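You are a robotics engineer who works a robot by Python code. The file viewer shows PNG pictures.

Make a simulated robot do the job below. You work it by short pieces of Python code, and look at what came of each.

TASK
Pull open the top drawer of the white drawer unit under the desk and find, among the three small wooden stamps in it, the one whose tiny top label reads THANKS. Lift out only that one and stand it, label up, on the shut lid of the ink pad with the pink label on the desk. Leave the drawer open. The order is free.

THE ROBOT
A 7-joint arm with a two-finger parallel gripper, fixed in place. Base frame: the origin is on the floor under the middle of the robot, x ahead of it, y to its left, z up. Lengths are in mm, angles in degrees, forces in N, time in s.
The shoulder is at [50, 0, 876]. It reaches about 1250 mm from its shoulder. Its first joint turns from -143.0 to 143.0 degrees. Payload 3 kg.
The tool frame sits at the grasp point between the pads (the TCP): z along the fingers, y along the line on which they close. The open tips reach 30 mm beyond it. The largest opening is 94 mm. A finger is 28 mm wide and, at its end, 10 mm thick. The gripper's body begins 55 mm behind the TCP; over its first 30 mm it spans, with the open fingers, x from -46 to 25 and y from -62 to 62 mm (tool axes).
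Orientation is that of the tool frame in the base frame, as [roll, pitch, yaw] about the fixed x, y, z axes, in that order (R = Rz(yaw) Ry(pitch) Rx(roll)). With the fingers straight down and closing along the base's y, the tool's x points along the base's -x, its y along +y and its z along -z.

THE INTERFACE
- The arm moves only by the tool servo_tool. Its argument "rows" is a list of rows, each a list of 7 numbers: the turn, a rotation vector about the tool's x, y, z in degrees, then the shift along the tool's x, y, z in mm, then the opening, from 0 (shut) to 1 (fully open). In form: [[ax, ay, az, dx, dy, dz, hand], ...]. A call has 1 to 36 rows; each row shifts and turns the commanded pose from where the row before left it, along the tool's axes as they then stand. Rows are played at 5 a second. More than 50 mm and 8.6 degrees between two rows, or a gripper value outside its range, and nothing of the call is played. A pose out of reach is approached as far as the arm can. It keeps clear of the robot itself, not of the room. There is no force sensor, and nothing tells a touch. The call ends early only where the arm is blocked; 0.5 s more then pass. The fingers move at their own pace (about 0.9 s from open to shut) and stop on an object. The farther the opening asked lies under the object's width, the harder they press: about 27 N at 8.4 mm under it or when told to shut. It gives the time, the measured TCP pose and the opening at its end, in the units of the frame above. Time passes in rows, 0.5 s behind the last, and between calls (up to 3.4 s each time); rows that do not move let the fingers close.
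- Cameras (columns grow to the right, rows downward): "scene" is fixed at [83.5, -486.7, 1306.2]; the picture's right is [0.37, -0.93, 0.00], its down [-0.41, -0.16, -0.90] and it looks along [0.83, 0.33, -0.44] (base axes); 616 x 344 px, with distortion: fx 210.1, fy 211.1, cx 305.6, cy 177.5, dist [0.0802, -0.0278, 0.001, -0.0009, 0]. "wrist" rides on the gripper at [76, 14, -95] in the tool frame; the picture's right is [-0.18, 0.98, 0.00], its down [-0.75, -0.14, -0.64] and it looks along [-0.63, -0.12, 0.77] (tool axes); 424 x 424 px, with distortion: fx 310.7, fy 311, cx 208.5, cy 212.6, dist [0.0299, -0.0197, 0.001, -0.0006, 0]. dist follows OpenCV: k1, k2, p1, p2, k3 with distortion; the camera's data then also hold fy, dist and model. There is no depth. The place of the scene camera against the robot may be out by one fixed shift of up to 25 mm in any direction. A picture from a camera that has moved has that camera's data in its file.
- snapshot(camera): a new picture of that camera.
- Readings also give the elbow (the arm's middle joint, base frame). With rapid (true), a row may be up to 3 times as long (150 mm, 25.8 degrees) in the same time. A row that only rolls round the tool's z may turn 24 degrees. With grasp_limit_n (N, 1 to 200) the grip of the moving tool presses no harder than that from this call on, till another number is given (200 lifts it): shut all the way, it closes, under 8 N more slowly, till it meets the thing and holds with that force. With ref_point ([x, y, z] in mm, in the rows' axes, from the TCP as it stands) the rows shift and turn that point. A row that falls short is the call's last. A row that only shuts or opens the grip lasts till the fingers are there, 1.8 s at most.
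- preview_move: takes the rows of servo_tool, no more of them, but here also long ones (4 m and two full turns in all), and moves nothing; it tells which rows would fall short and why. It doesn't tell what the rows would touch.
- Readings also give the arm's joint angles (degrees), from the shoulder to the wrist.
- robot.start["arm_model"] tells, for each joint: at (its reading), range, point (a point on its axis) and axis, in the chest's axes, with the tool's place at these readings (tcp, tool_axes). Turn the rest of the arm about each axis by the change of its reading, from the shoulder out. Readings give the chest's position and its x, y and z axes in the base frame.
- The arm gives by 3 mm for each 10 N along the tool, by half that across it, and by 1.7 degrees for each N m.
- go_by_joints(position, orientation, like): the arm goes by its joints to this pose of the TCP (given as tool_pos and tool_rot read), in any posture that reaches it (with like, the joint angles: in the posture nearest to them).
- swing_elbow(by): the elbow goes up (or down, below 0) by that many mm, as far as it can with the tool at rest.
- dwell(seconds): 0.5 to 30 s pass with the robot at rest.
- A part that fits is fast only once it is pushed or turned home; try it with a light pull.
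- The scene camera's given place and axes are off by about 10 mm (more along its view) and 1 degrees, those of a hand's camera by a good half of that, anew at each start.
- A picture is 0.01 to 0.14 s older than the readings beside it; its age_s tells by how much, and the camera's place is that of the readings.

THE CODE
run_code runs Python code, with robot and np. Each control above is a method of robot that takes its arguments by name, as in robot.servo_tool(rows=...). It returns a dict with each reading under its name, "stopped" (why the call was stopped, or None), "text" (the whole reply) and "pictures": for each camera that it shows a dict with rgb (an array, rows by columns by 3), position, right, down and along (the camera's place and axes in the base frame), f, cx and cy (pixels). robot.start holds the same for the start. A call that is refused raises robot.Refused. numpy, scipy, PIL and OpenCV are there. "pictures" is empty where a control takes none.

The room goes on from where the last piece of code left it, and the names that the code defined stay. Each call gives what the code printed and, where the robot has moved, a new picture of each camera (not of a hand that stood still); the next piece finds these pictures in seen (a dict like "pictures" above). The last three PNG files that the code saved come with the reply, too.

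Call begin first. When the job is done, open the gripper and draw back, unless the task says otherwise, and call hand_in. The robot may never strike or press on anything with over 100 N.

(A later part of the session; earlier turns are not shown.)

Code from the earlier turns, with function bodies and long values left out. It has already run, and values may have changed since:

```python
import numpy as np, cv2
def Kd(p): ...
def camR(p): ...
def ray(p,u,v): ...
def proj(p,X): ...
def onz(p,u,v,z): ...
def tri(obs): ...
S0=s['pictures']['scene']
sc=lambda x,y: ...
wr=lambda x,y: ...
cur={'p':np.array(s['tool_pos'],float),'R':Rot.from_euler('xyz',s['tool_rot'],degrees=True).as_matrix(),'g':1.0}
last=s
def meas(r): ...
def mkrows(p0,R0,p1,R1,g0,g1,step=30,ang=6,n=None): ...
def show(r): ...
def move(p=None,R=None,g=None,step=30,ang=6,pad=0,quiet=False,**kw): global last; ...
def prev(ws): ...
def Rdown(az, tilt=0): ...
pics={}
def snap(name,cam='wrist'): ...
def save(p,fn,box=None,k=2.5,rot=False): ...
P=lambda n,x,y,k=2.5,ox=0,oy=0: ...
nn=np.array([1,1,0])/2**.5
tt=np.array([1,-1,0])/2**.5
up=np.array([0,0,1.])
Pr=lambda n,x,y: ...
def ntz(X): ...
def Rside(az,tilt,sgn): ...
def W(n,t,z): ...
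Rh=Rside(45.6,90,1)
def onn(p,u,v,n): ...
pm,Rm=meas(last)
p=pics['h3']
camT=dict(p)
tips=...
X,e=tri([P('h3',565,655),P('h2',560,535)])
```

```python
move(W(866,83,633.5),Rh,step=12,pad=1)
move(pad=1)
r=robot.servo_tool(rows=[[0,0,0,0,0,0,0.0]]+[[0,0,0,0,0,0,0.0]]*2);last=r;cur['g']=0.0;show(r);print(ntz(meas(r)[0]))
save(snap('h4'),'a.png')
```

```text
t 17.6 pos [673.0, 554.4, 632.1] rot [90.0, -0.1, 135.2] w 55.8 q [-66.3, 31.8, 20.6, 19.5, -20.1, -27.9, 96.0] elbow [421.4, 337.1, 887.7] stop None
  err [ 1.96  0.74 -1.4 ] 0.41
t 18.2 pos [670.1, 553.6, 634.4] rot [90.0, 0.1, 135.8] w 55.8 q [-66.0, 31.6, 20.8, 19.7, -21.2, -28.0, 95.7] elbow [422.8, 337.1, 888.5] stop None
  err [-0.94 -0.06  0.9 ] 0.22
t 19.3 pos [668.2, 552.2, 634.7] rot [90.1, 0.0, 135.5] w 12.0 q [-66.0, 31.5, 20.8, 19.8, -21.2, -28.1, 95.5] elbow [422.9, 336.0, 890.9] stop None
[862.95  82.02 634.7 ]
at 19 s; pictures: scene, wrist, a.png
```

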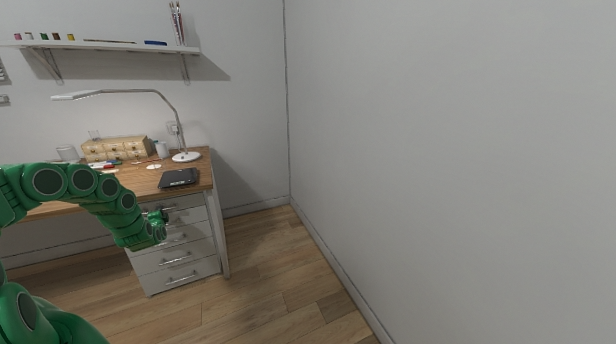

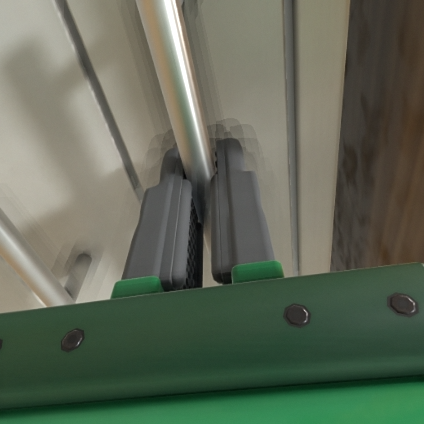

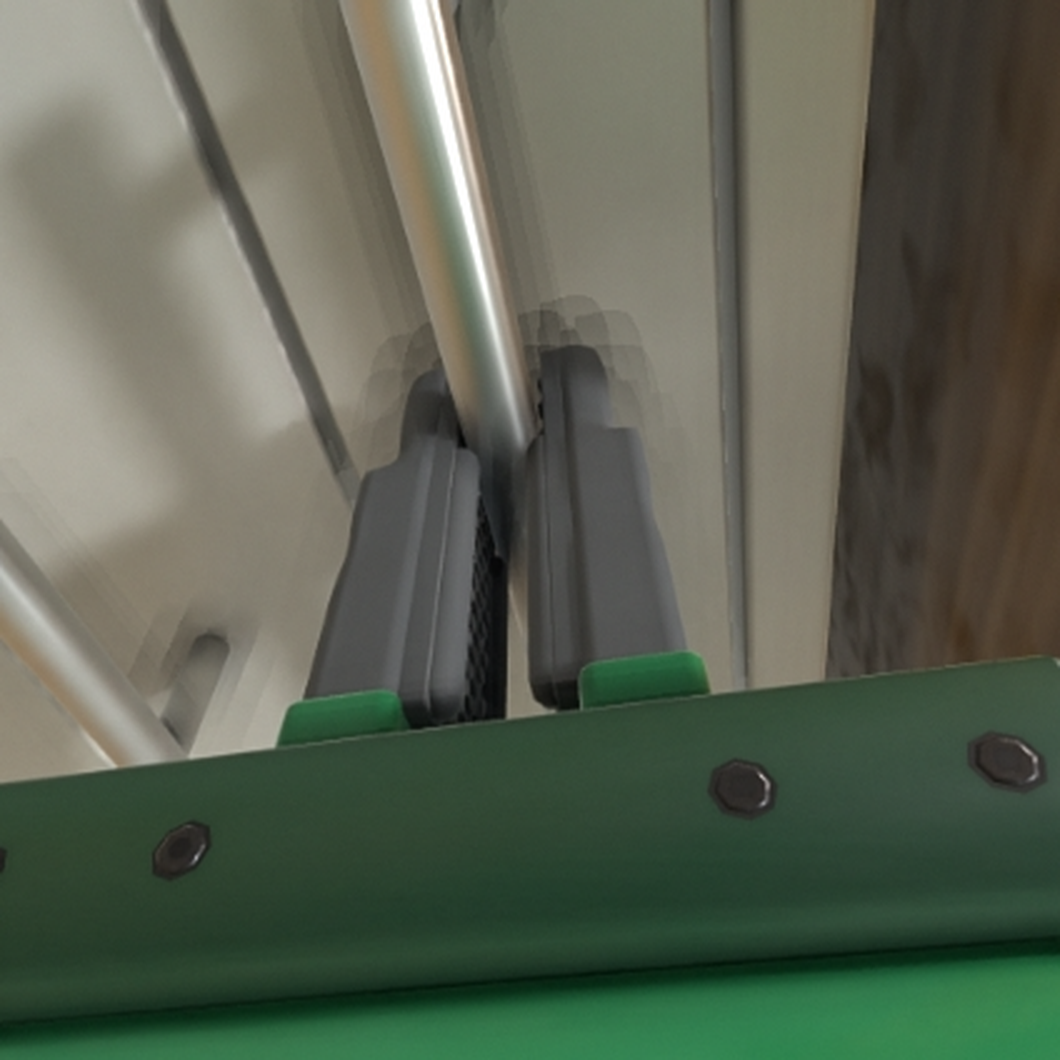

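```python
def pull(steps):
    global last
    r=robot.servo_tool(rows=[[0,0,0,0,0,-float(d),0.0] for d in steps]);last=r;show(r);print(ntz(meas(r)[0]));cur['p'],cur['R']=meas(r)
pull([2,3,5,6]+[8]*11+[6,5,3,2])
save(snap('h5'),'a.png');save(snap('s5','scene'),'b.png',(60,140,260,300),5)
```

```text
t 23.4 pos [587.0, 469.4, 633.8] rot [90.0, 0.0, 135.8] w 11.9 q [-63.5, 29.7, 28.8, 25.9, -40.7, -33.1, 81.0] elbow [426.3, 244.9, 898.1] stop None
[746.99  83.16 633.8 ]
at 23 s; pictures: scene, wrist, a.png, b.png
```

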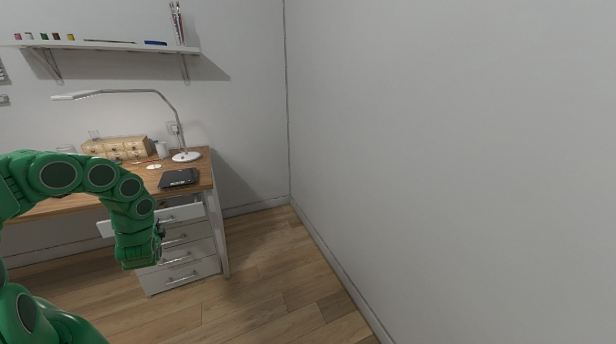

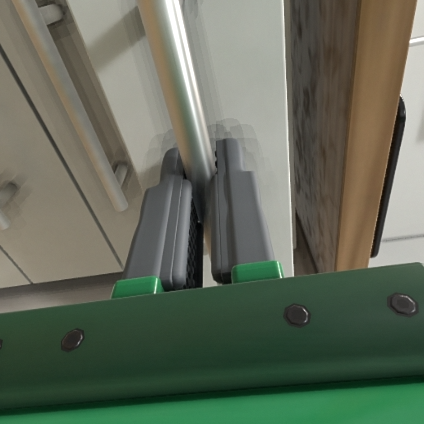

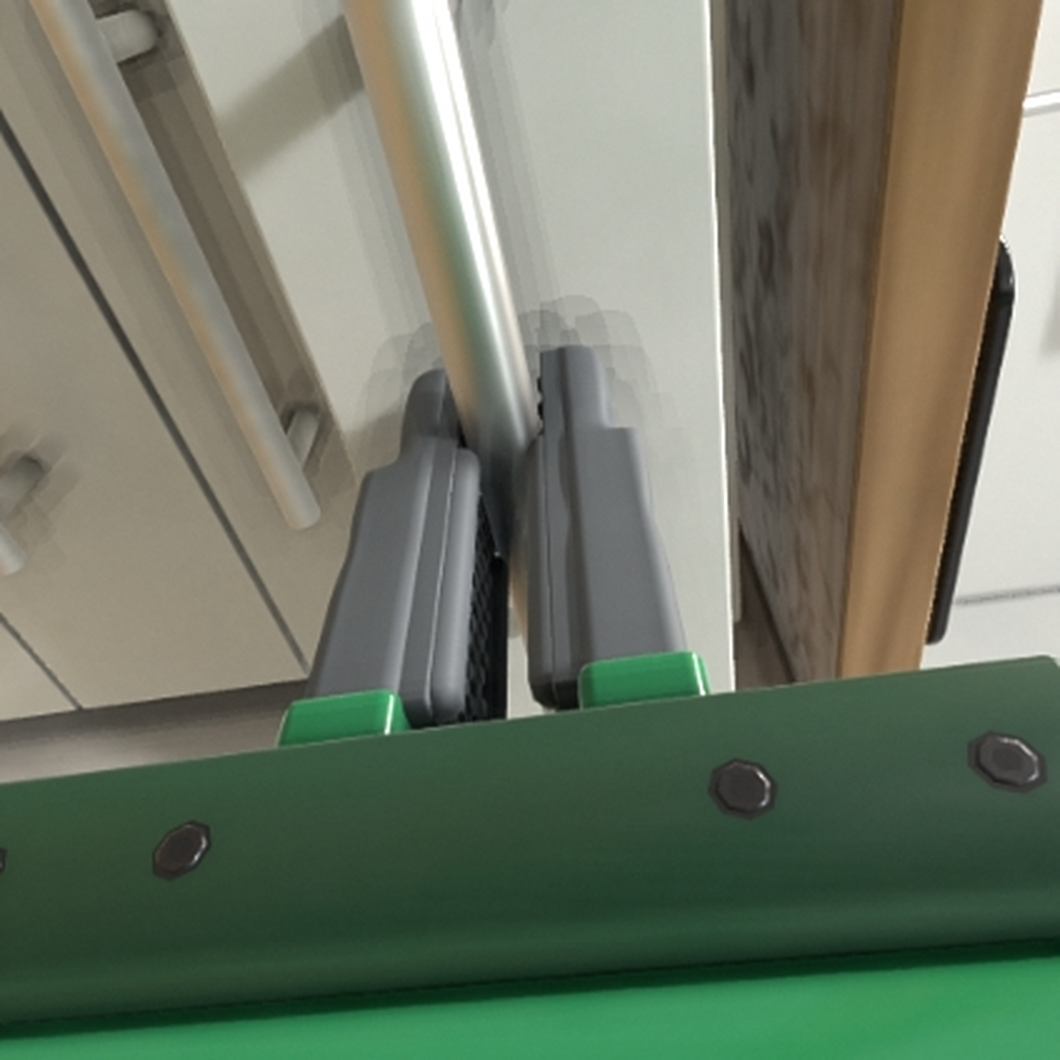

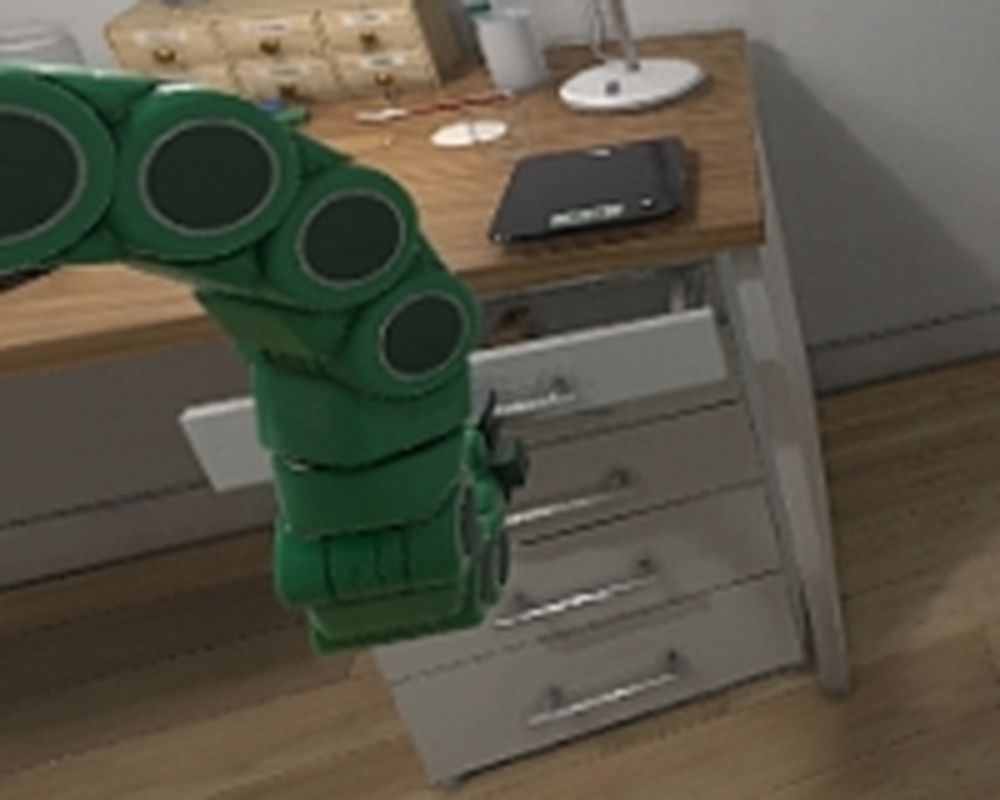

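```python
pull([2,3,5,6]+[8]*10+[6,4,3,1])
prev([(W(n_,84,634),Rh) for n_ in (600,570,540,510,480,450)])
save(snap('h6'),'a.png');save(snap('s6','scene'),'b.png',(60,140,260,300),5)
```

```text
t 27.1 pos [508.1, 391.8, 634.3] rot [89.9, -0.1, 135.8] w 11.9 q [-49.5, 30.6, 31.3, 30.7, -64.1, -35.9, 61.0] elbow [432.1, 129.8, 867.3] stop None
[636.33  82.24 634.3 ]
6 every row is in reach
at 27 s; pictures: scene, wrist, a.png, b.png
```

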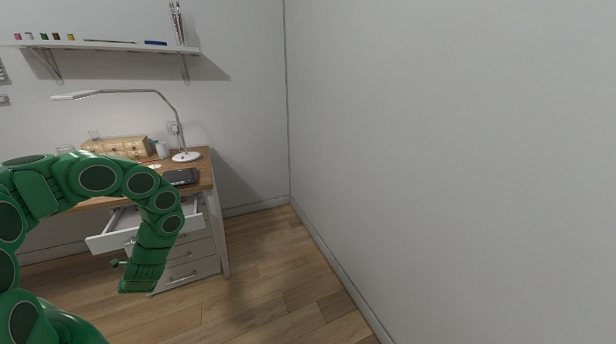

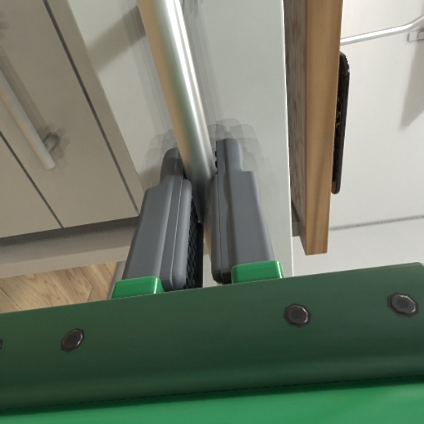

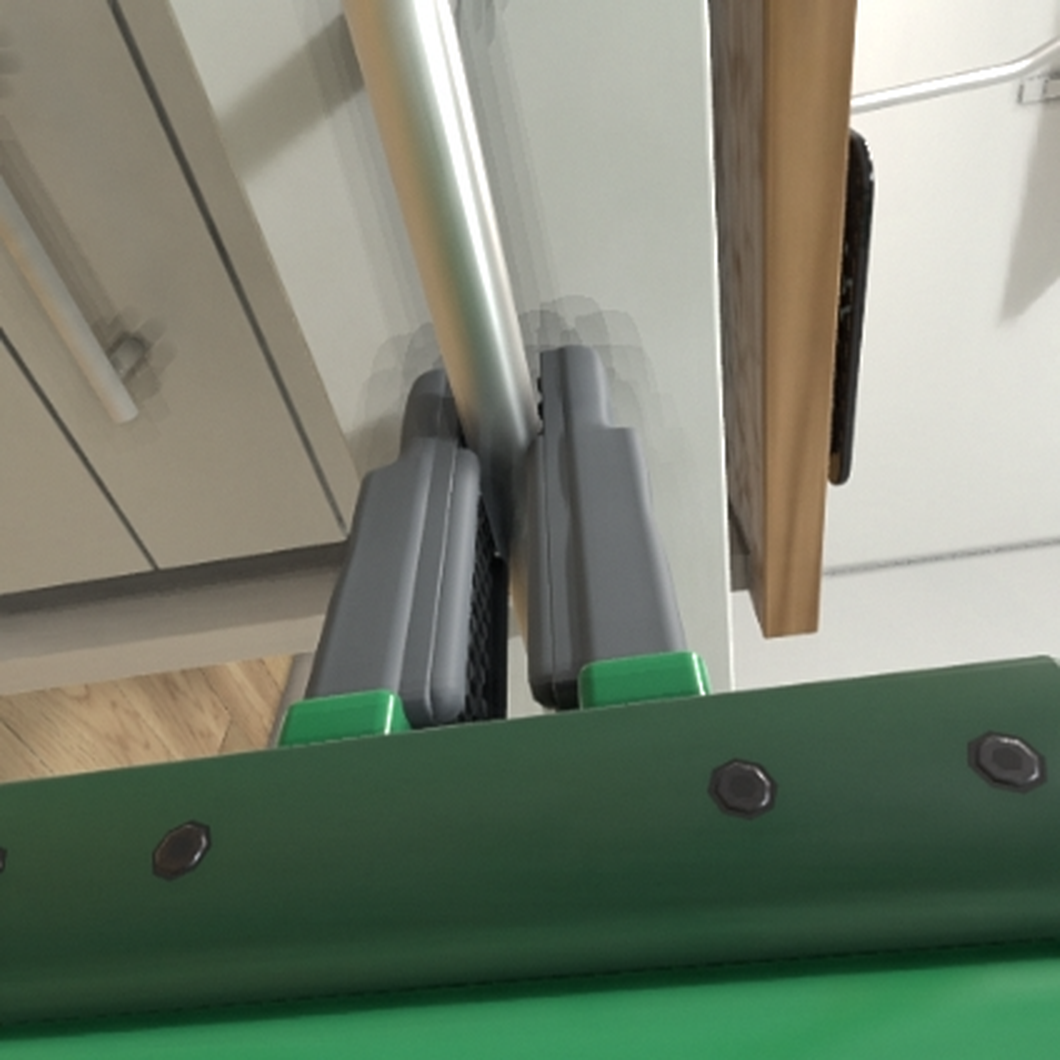

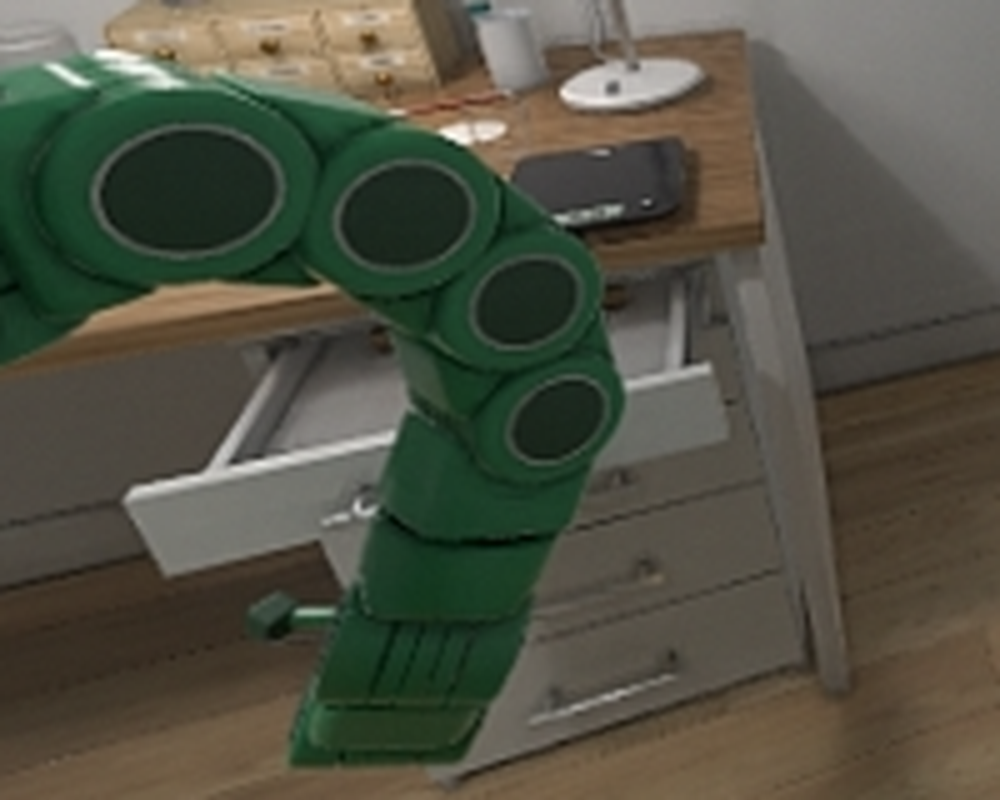

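```python
for a in [(380,338),(615,295)]: print(ntz(onz(*P('s6',*a,5,60,140),625)))
print(ntz(onz(*P('s6',135,492,5,60,140),675)),ntz(onz(*P('s6',708,367,5,60,140),675)))
def pullsafe(nsteps,steps=(3,5,6,5,3)):
    for i in range(nsteps):
        n0=meas(last)[0]@nn
        pull(steps)
        d=n0-meas(last)[0]@nn
        print('moved',d)
        if d<sum(steps)-3 or last['stopped'] or last['grip_width']<11: break
pullsafe(4)
save(snap('h7'),'a.png');save(snap('s7','scene'),'b.png',(60,140,260,300),5)
```

```text
[1023.44  -57.09  625.  ]
[1020.4   166.08  625.  ]
[ 737.19 -146.71  675.  ] [735.11 276.25 675.  ]
t 28.4 pos [494.0, 376.6, 634.2] rot [90.0, -0.1, 135.8] w 11.9 q [-46.1, 31.0, 31.2, 31.4, -68.5, -36.2, 57.1] elbow [433.2, 103.9, 860.3] stop None
[615.61  83.01 634.2 ]
moved 20.71822868876575
t 29.7 pos [477.4, 359.4, 634.9] rot [90.0, -0.1, 135.8] w 11.9 q [-42.3, 31.7, 30.9, 32.1, -73.5, -36.4, 52.9] elbow [428.3, 75.9, 847.5] stop None
[591.71  83.44 634.9 ]
moved 23.90020920410541
t 31.0 pos [460.7, 343.1, 633.4] rot [89.9, 0.0, 136.1] w 11.9 q [-38.6, 32.5, 30.5, 32.7, -78.4, -36.5, 48.9] elbow [423.4, 51.9, 836.9] stop None
[568.37  83.16 633.4 ]
moved 23.33452377915603
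t 32.3 pos [445.9, 328.8, 633.8] rot [89.9, 0.0, 136.1] w 11.9 q [-34.8, 33.3, 30.1, 33.1, -82.9, -36.5, 45.2] elbow [419.4, 28.1, 825.5] stop None
[547.8  82.8 633.8]
moved 20.576807332528574
at 32 s; pictures: scene, wrist, a.png, b.png
```

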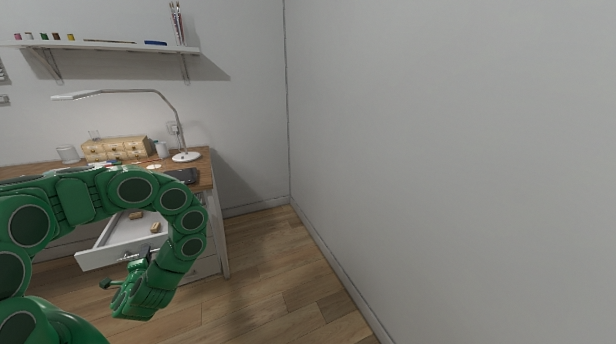

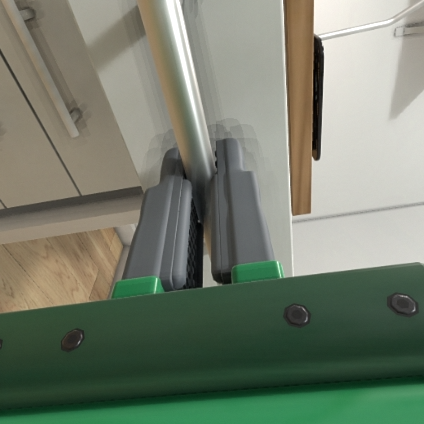

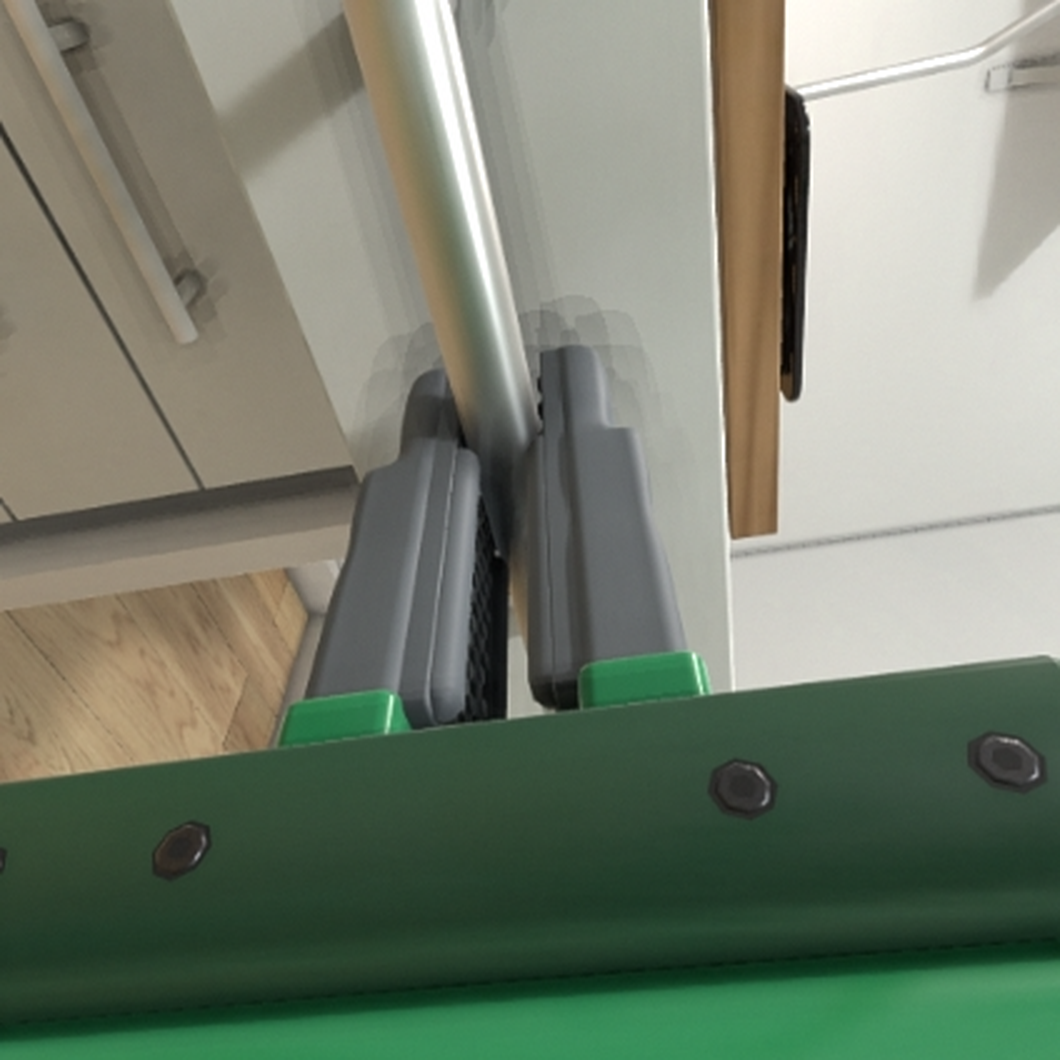

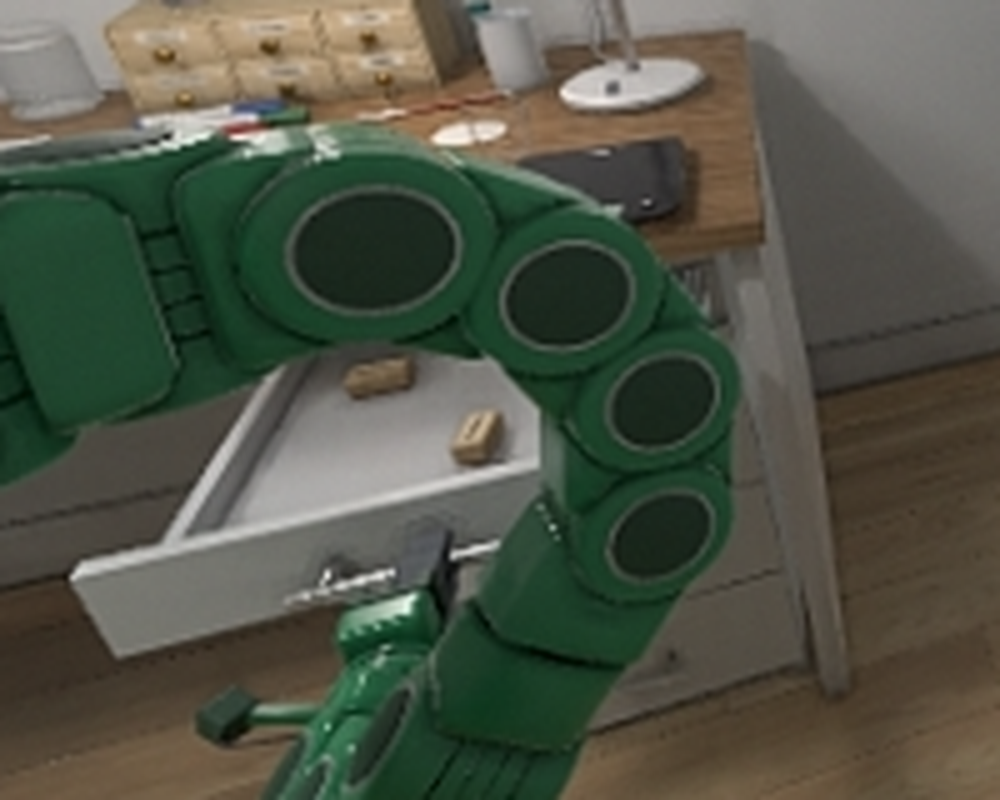

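```python
for a in [(380,375),(477,437)]: print(ntz(onz(*P('s7',*a,5,60,140),620)))
print(ntz(onz(*P('s7',80,568,5,60,140),675)))
prev([(W(n_,83,634),Rh) for n_ in (510,480,450,420,390,360,330)])
pullsafe(4,(3,5,5,3))
save(snap('h8'),'a.png');save(snap('s8','scene'),'b.png',(60,140,260,300),5)
```

```text
[949.91 -43.25 620.  ]
[789.62  65.37 620.  ]
[ 647.   -148.56  675.  ]
7 would fall short: row 5, 6, 7 (row 5: joint 2, 6 at its end (1 is at the shoulder); short by 31.0 mm and 0.0 degrees; no clear posture reaches the last pose from here; it does with the tool turned by [-8.0, 7.0, 11.0] degrees about the base axes)
t 33.5 pos [435.8, 317.5, 633.4] rot [90.0, 0.0, 136.1] w 11.9 q [-32.1, 33.8, 29.8, 33.4, -86.1, -36.4, 42.6] elbow [414.3, 11.4, 816.3] stop None
[532.66  83.65 633.4 ]
moved 15.13208511739208
t 34.6 pos [424.4, 304.9, 633.3] rot [90.0, 0.0, 136.1] w 11.9 q [-29.3, 34.5, 29.5, 33.6, -89.5, -36.3, 39.9] elbow [407.1, -8.7, 805.5] stop None
[515.69  84.5  633.3 ]
moved 16.970562748477164
t 35.6 pos [412.3, 294.4, 633.8] rot [89.9, 0.0, 136.1] w 11.9 q [-26.6, 35.1, 29.3, 33.8, -92.6, -36.0, 37.6] elbow [399.5, -23.1, 802.3] stop None
[499.71  83.37 633.8 ]
moved 15.980613254815921
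t 36.7 pos [399.8, 281.9, 634.4] rot [89.9, 0.0, 136.1] w 11.9 q [-23.5, 35.8, 29.1, 34.0, -96.1, -35.7, 35.1] elbow [388.6, -48.6, 788.0] stop None
[482.03  83.37 634.4 ]
moved 17.677669529663717
at 37 s; pictures: scene, wrist, a.png, b.png
```

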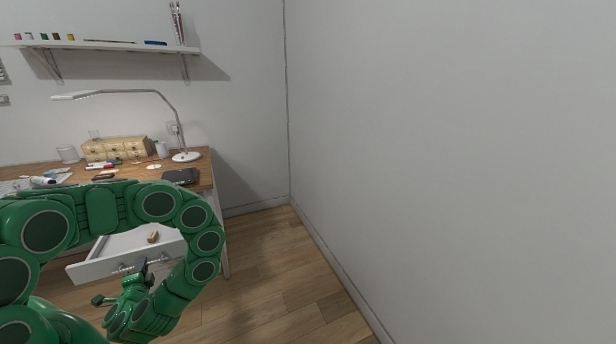

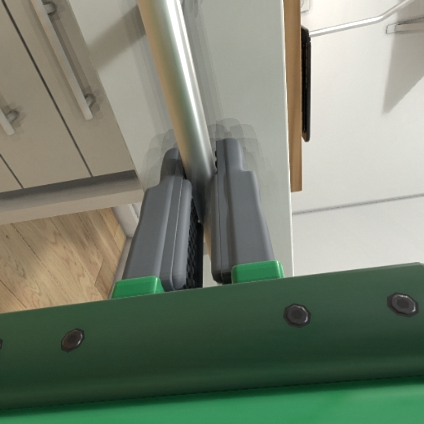

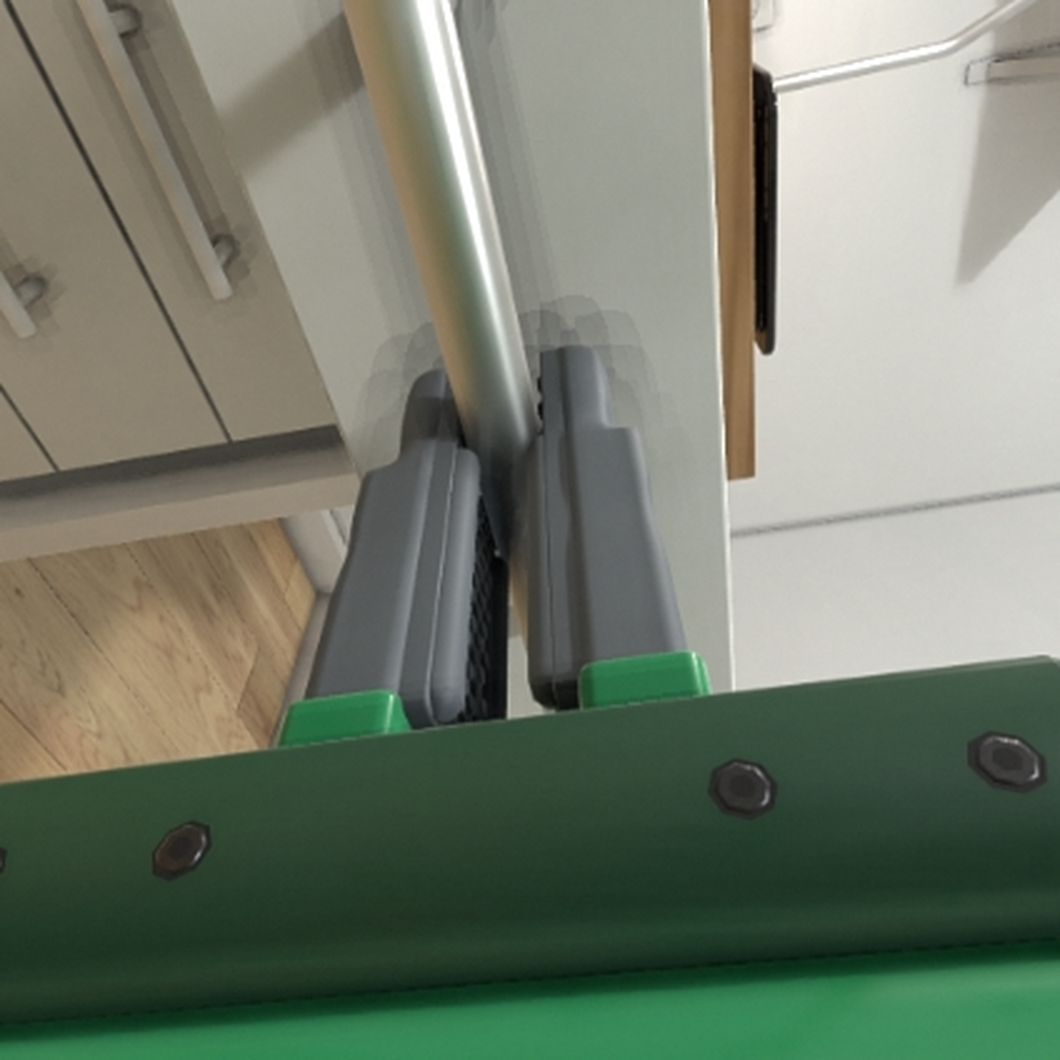

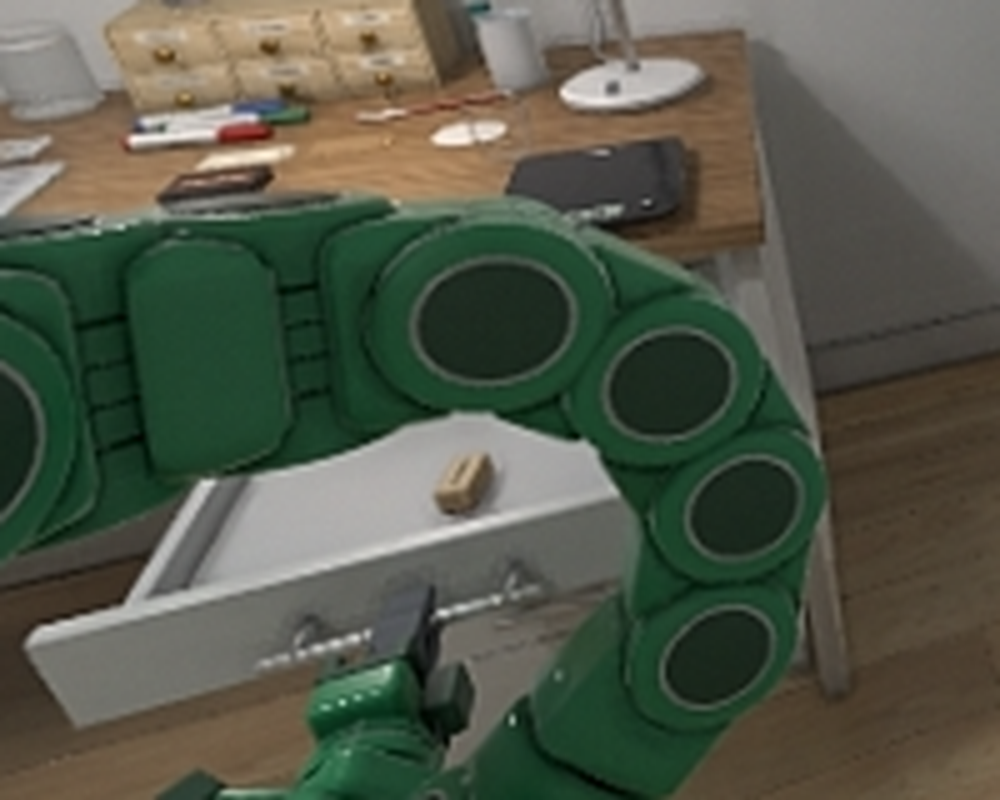

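```python
r=robot.servo_tool(rows=[[0,0,0,0,0,0,0.45]]*2);last=r;cur['g']=0.45;show(r)
move(W(442,83,634),Rh,step=12)
prev([(W(445,83,700),Rh),(W(470,83,790),Rh),(W(560,83,830),Rside(45.6,60,1)),(W(620,83,820),Rdown(45,20))])
```

```text
t 37.7 pos [403.2, 279.6, 633.5] rot [90.2, 0.0, 135.6] w 42.8 q [-23.2, 35.8, 29.2, 34.0, -96.1, -35.7, 35.3] elbow [389.8, -51.8, 788.8] stop None
t 39.0 pos [371.9, 253.5, 632.4] rot [90.2, 0.0, 135.6] w 42.8 q [-8.7, 37.4, 19.6, 34.3, -95.3, -36.8, 26.5] elbow [382.3, -79.2, 754.7] stop None
  err [ 0.67 -0.35 -1.6 ] 0.2
9 would fall short: row 1, 2, 3, 4, 5, 6, 7, 8, 9 (row 1: joint 4 at its end (1 is at the shoulder); short by 12.0 mm and 0.0 degrees; another posture of the arm reaches the last pose)
at 39 s; pictures: scene, wrist
```

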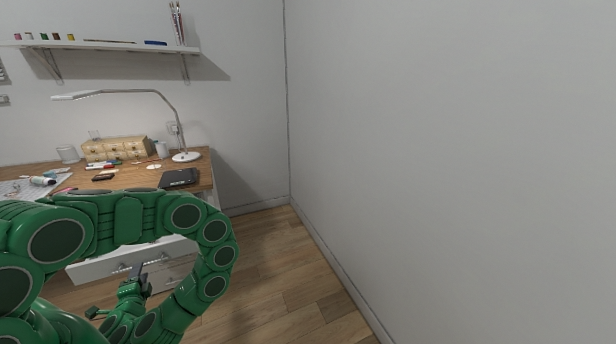

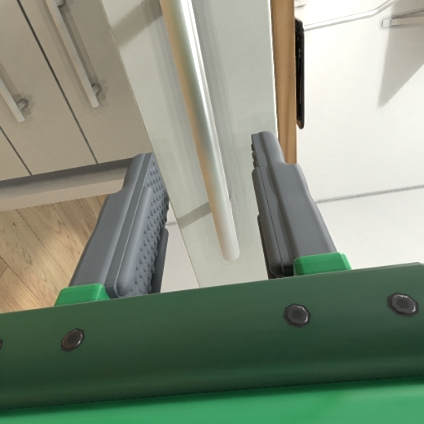

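```python
for name,ws in {
'A':[(W(445,83,690),Rside(45.6,103,1)),(W(455,83,730),Rside(45.6,110,1)),(W(540,83,770),Rside(45.6,100,1)),(W(640,83,810),Rside(45.6,85,1)),(W(700,83,850),Rside(45.6,60,1)),(W(680,83,850),Rdown(45,25))],
'B':[(W(445,100,690),Rside(58,92,1)),(W(455,110,730),Rside(65,92,1)),(W(540,110,780),Rside(60,90,1)),(W(640,83,820),Rside(50,80,1)),(W(700,83,850),Rside(45.6,60,1)),(W(680,83,850),Rdown(45,25))],
'C':[(W(452,90,680),Rside(50,97,1)),(W(475,100,720),Rside(54,100,1)),(W(540,100,770),Rside(52,97,1)),(W(640,83,810),Rside(48,85,1)),(W(700,83,850),Rside(45.6,60,1)),(W(680,83,850),Rdown(45,25))]}.items():
    print(name);prev(ws)
```

```text
A
11 would fall short: row 3, 4, 5, 6, 7, 8, 9, 10, 11 (row 3: joint 4 at its end (1 is at the shoulder); short by 11.0 mm and 1.0 degrees; another posture of the arm reaches the last pose)
B
11 would fall short: row 3, 4, 5, 6, 7, 8, 9, 10, 11 (row 3: joint 4 at its end (1 is at the shoulder); short by 57.0 mm and 3.0 degrees; another posture of the arm reaches the last pose)
C
11 would fall short: row 3, 4, 5, 6, 7, 8, 9, 10, 11 (row 3: joint 4 at its end (1 is at the shoulder); short by 9.0 mm and 0.0 degrees; another posture of the arm reaches the last pose)
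at 39 s; pictures: scene, wrist
```

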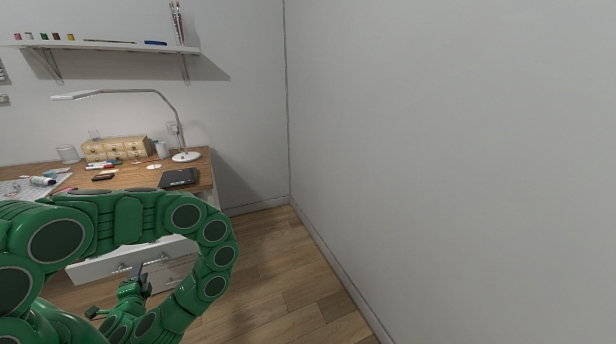

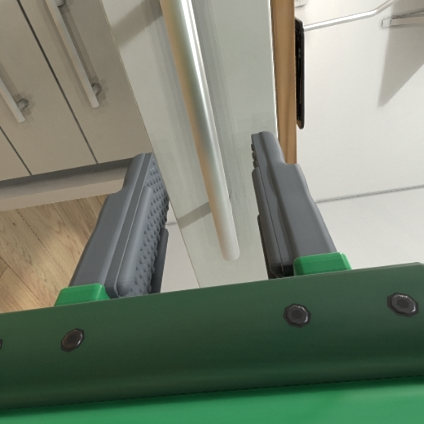

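```python
for a in [(290,203),(385,343),(330,262)]: print(ntz(onz(S0,*a,0)))
for name,ws in {
'D':[(W(445,200,640),Rh),(W(450,300,650),Rh),(W(460,330,720),Rh),(W(500,330,790),Rh),(W(600,250,830),Rside(45.6,75,1)),(W(680,150,850),Rside(45.6,50,1)),(W(680,83,850),Rdown(45,25))],
'E':[(W(445,83,690),Rside(45.6,105,1)),(W(475,83,730),Rside(45.6,118,1)),(W(560,83,790),Rside(45.6,118,1)),(W(660,83,820),Rside(45.6,100,1)),(W(740,83,850),Rside(45.6,70,1)),(W(700,83,850),Rdown(45,25))],
'F':[(W(445,160,640),Rside(42,90,1)),(W(448,240,660),Rside(40,92,1)),(W(465,280,725),Rside(40,95,1)),(W(560,260,790),Rside(40,90,1)),(W(680,180,830),Rside(42,70,1)),(W(700,83,850),Rdown(45,25))]}.items():
    print(name);prev(ws)
```

```text
[1629.74 1041.16    0.  ]
[ 155.33 1057.66    0.  ]
[ 731.01 1049.25    0.  ]
D
13 would fall short: row 6, 7, 8, 9, 10 (row 6: joint 4 at its end (1 is at the shoulder); short by 61.0 mm and 7.0 degrees; another posture of the arm reaches the last pose)
E
11 would fall short: row 1, 2, 3 (row 1: joint 2, 6 at its end (1 is at the shoulder); short by 18.0 mm and 5.0 degrees; another posture of the arm reaches the last pose)
F
12 would fall short: row 5, 6, 7 (row 5: joint 3, 4 at its end (1 is at the shoulder); short by 67.0 mm and 9.0 degrees; another posture of the arm reaches the last pose)
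at 39 s; pictures: scene, wrist
```

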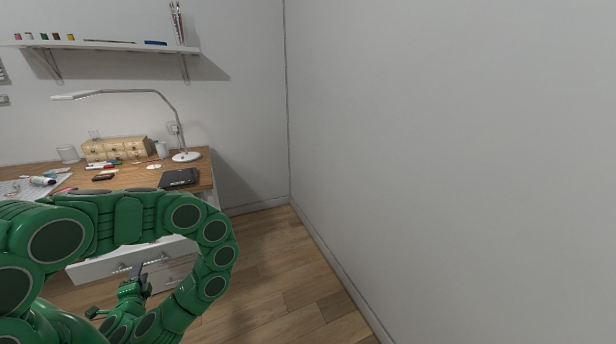

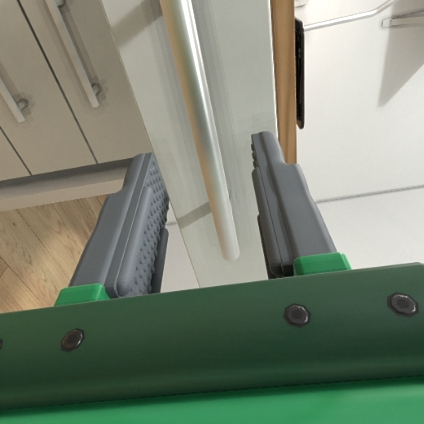

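```python
def path(ws,g=None,step=35,ang=7,check=True,**kw):
    global last
    g=cur['g'] if g is None else g
    p0,R0=meas(last);rows=[]
    for p,R in ws:
        rows+=mkrows(p0,R0,np.array(p,float),R,g,g,step,ang);p0,R0=np.array(p,float),R
    if check:
        t=prev(ws)['text']
        if 'every row' not in t: return None
    for i in range(0,len(rows),36):
        r=robot.servo_tool(rows=rows[i:i+36],**kw);last=r
        if r['stopped'] or 'out of reach' in r['text']: print(r['text']);break
    cur.update(p=p0,R=R0,g=g);show(r);print('ntz',ntz(meas(r)[0]),'err',meas(r)[0]-p0);return r
ws=[(W(442,200,636),Rh),(W(448,320,650),Rh),(W(465,350,735),Rh),(W(560,350,785),Rh),(W(680,280,805),Rside(45.6,80,1))]
prev(ws+[(W(720,180,830),Rside(45.6,50,1)),(W(700,83,850),Rdown(45,25))])
path(ws)
```

```text
14 every row is in reach
7 every row is in reach
t 43.5 pos [678.0, 280.3, 807.0] rot [99.5, 0.0, 135.8] w 42.8 q [-19.4, 19.6, 29.0, 31.7, -66.7, -20.2, 63.4] elbow [483.1, -52.2, 1059.3] stop None
ntz [677.62 281.22 807.  ] err [-0.82 -2.54  2.  ]
at 43 s; pictures: scene, wrist
```

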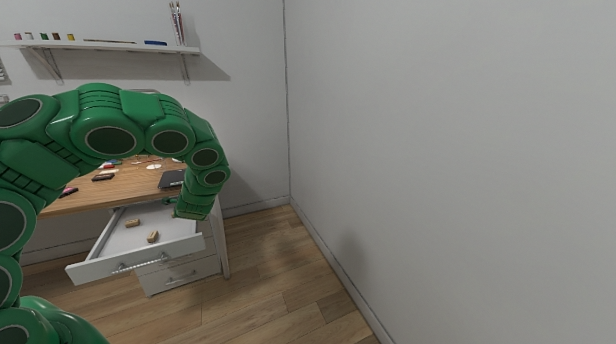

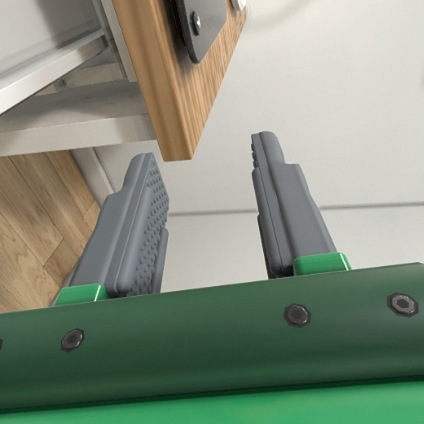

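```python
path([(W(720,180,830),Rside(45.6,50,1)),(W(680,90,830),Rdown(50,0))],g=1.0)
save(snap('k1'),'a.png',rot=True)
```

```text
8 every row is in reach
t 48.0 pos [544.9, 419.9, 831.5] rot [179.8, -0.1, -130.1] w 93.6 q [-60.9, 14.6, 21.0, 20.2, -36.8, 17.7, 3.3] elbow [429.8, 261.7, 1261.7] stop None
ntz [682.22  88.39 831.5 ] err [0.43 2.71 1.5 ]
at 48 s; pictures: scene, wrist, a.png
```

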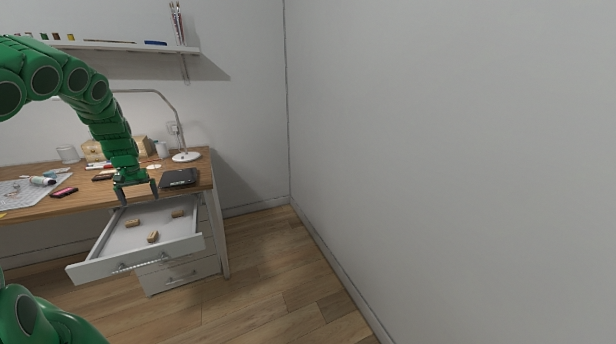

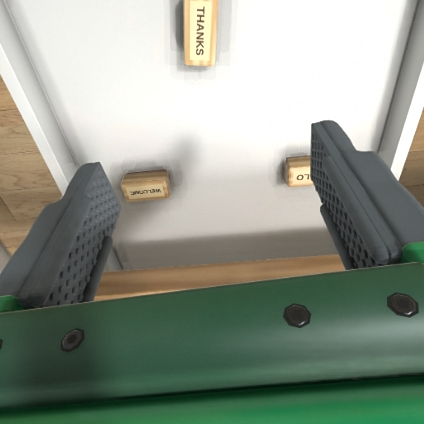

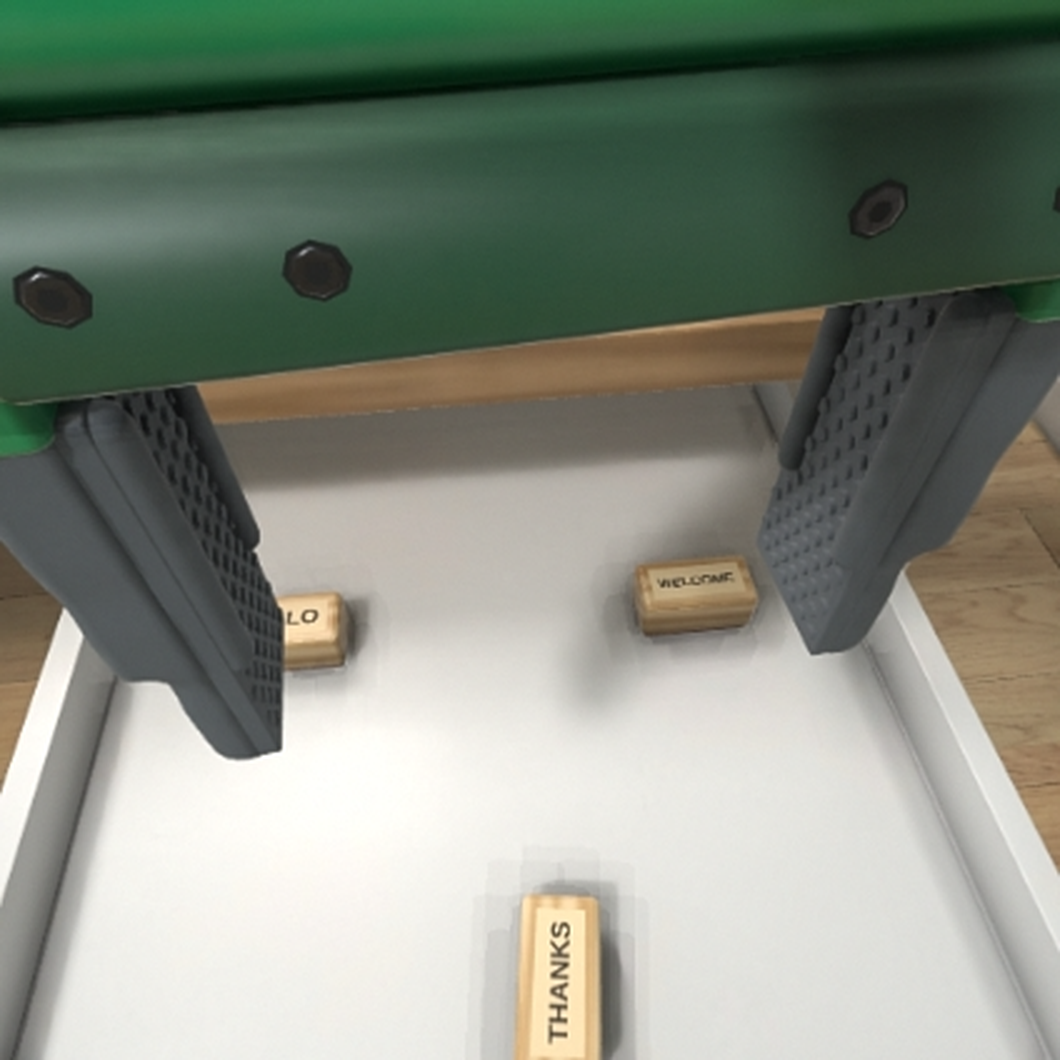

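```python
path([(W(630,70,750),Rdown(50,0))])
robot.dwell(seconds=0.5)
save(snap('k2'),'a.png')
path([(W(650,20,750),Rdown(5,0))])
robot.dwell(seconds=0.5)
save(snap('k3'),'b.png')
```

```text
1 every row is in reach
t 49.1 pos [494.5, 394.2, 749.2] rot [-179.7, -0.1, -130.1] w 93.6 q [-54.2, 15.8, 16.3, 24.7, -39.6, 11.9, 13.0] elbow [429.0, 275.0, 1223.3] stop None
ntz [628.41  70.92 749.2 ] err [-0.47 -1.78 -0.8 ]
3 every row is in reach
t 51.4 pos [475.1, 447.0, 749.3] rot [179.9, 0.1, -175.2] w 93.6 q [-55.4, 16.7, 10.8, 23.8, -24.4, 11.7, 54.1] elbow [402.3, 327.9, 1223.9] stop None
ntz [652.02  19.87 749.3 ] err [ 1.34  1.52 -0.7 ]
at 52 s; pictures: scene, wrist, a.png, b.png
```

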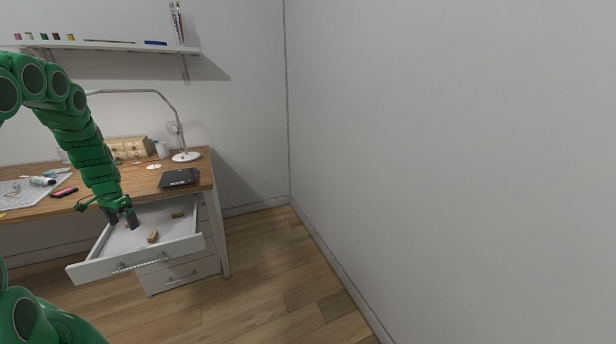

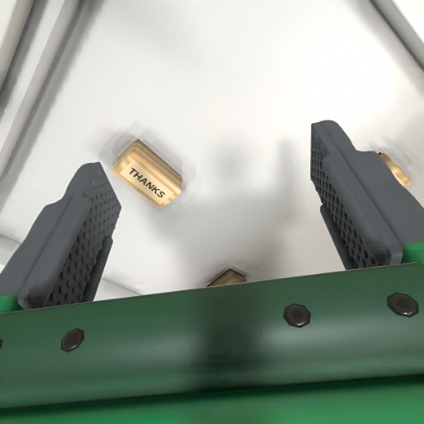

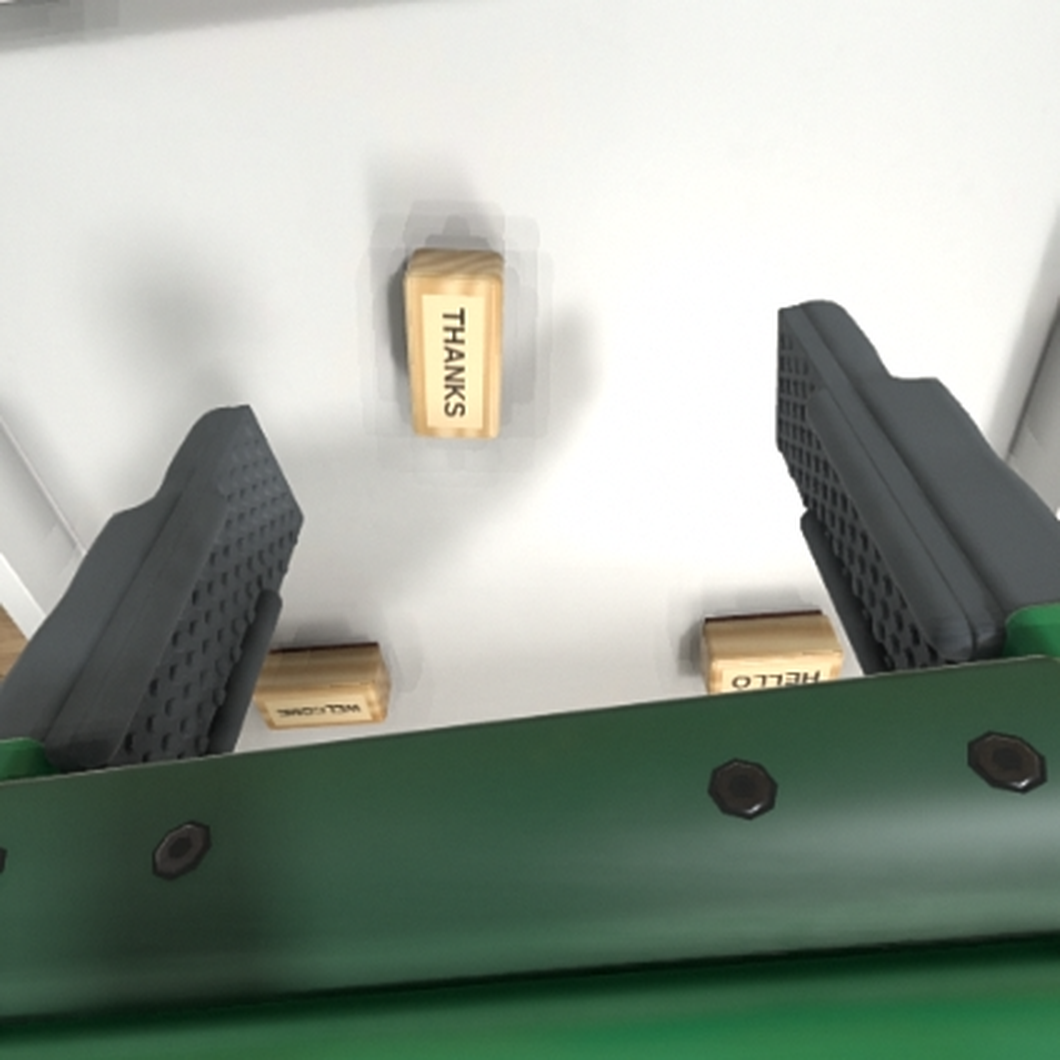

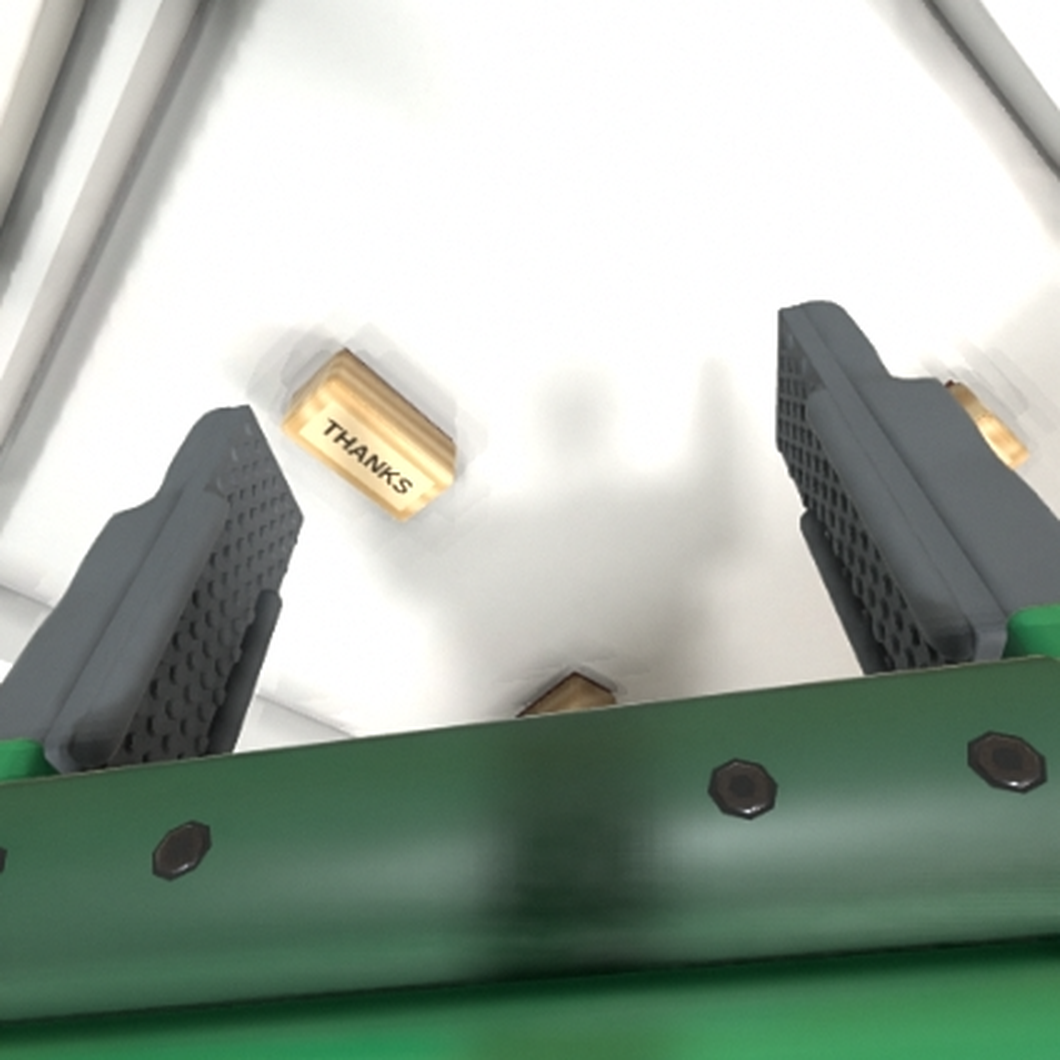

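```python
save(pics['k1'],'a.png',(160,0,240,80),12);save(pics['k2'],'b.png',(140,90,230,185),11);save(pics['k3'],'c.png',(105,130,195,220),11)
```

```text
at 52 s; pictures: a.png, b.png, c.png
```

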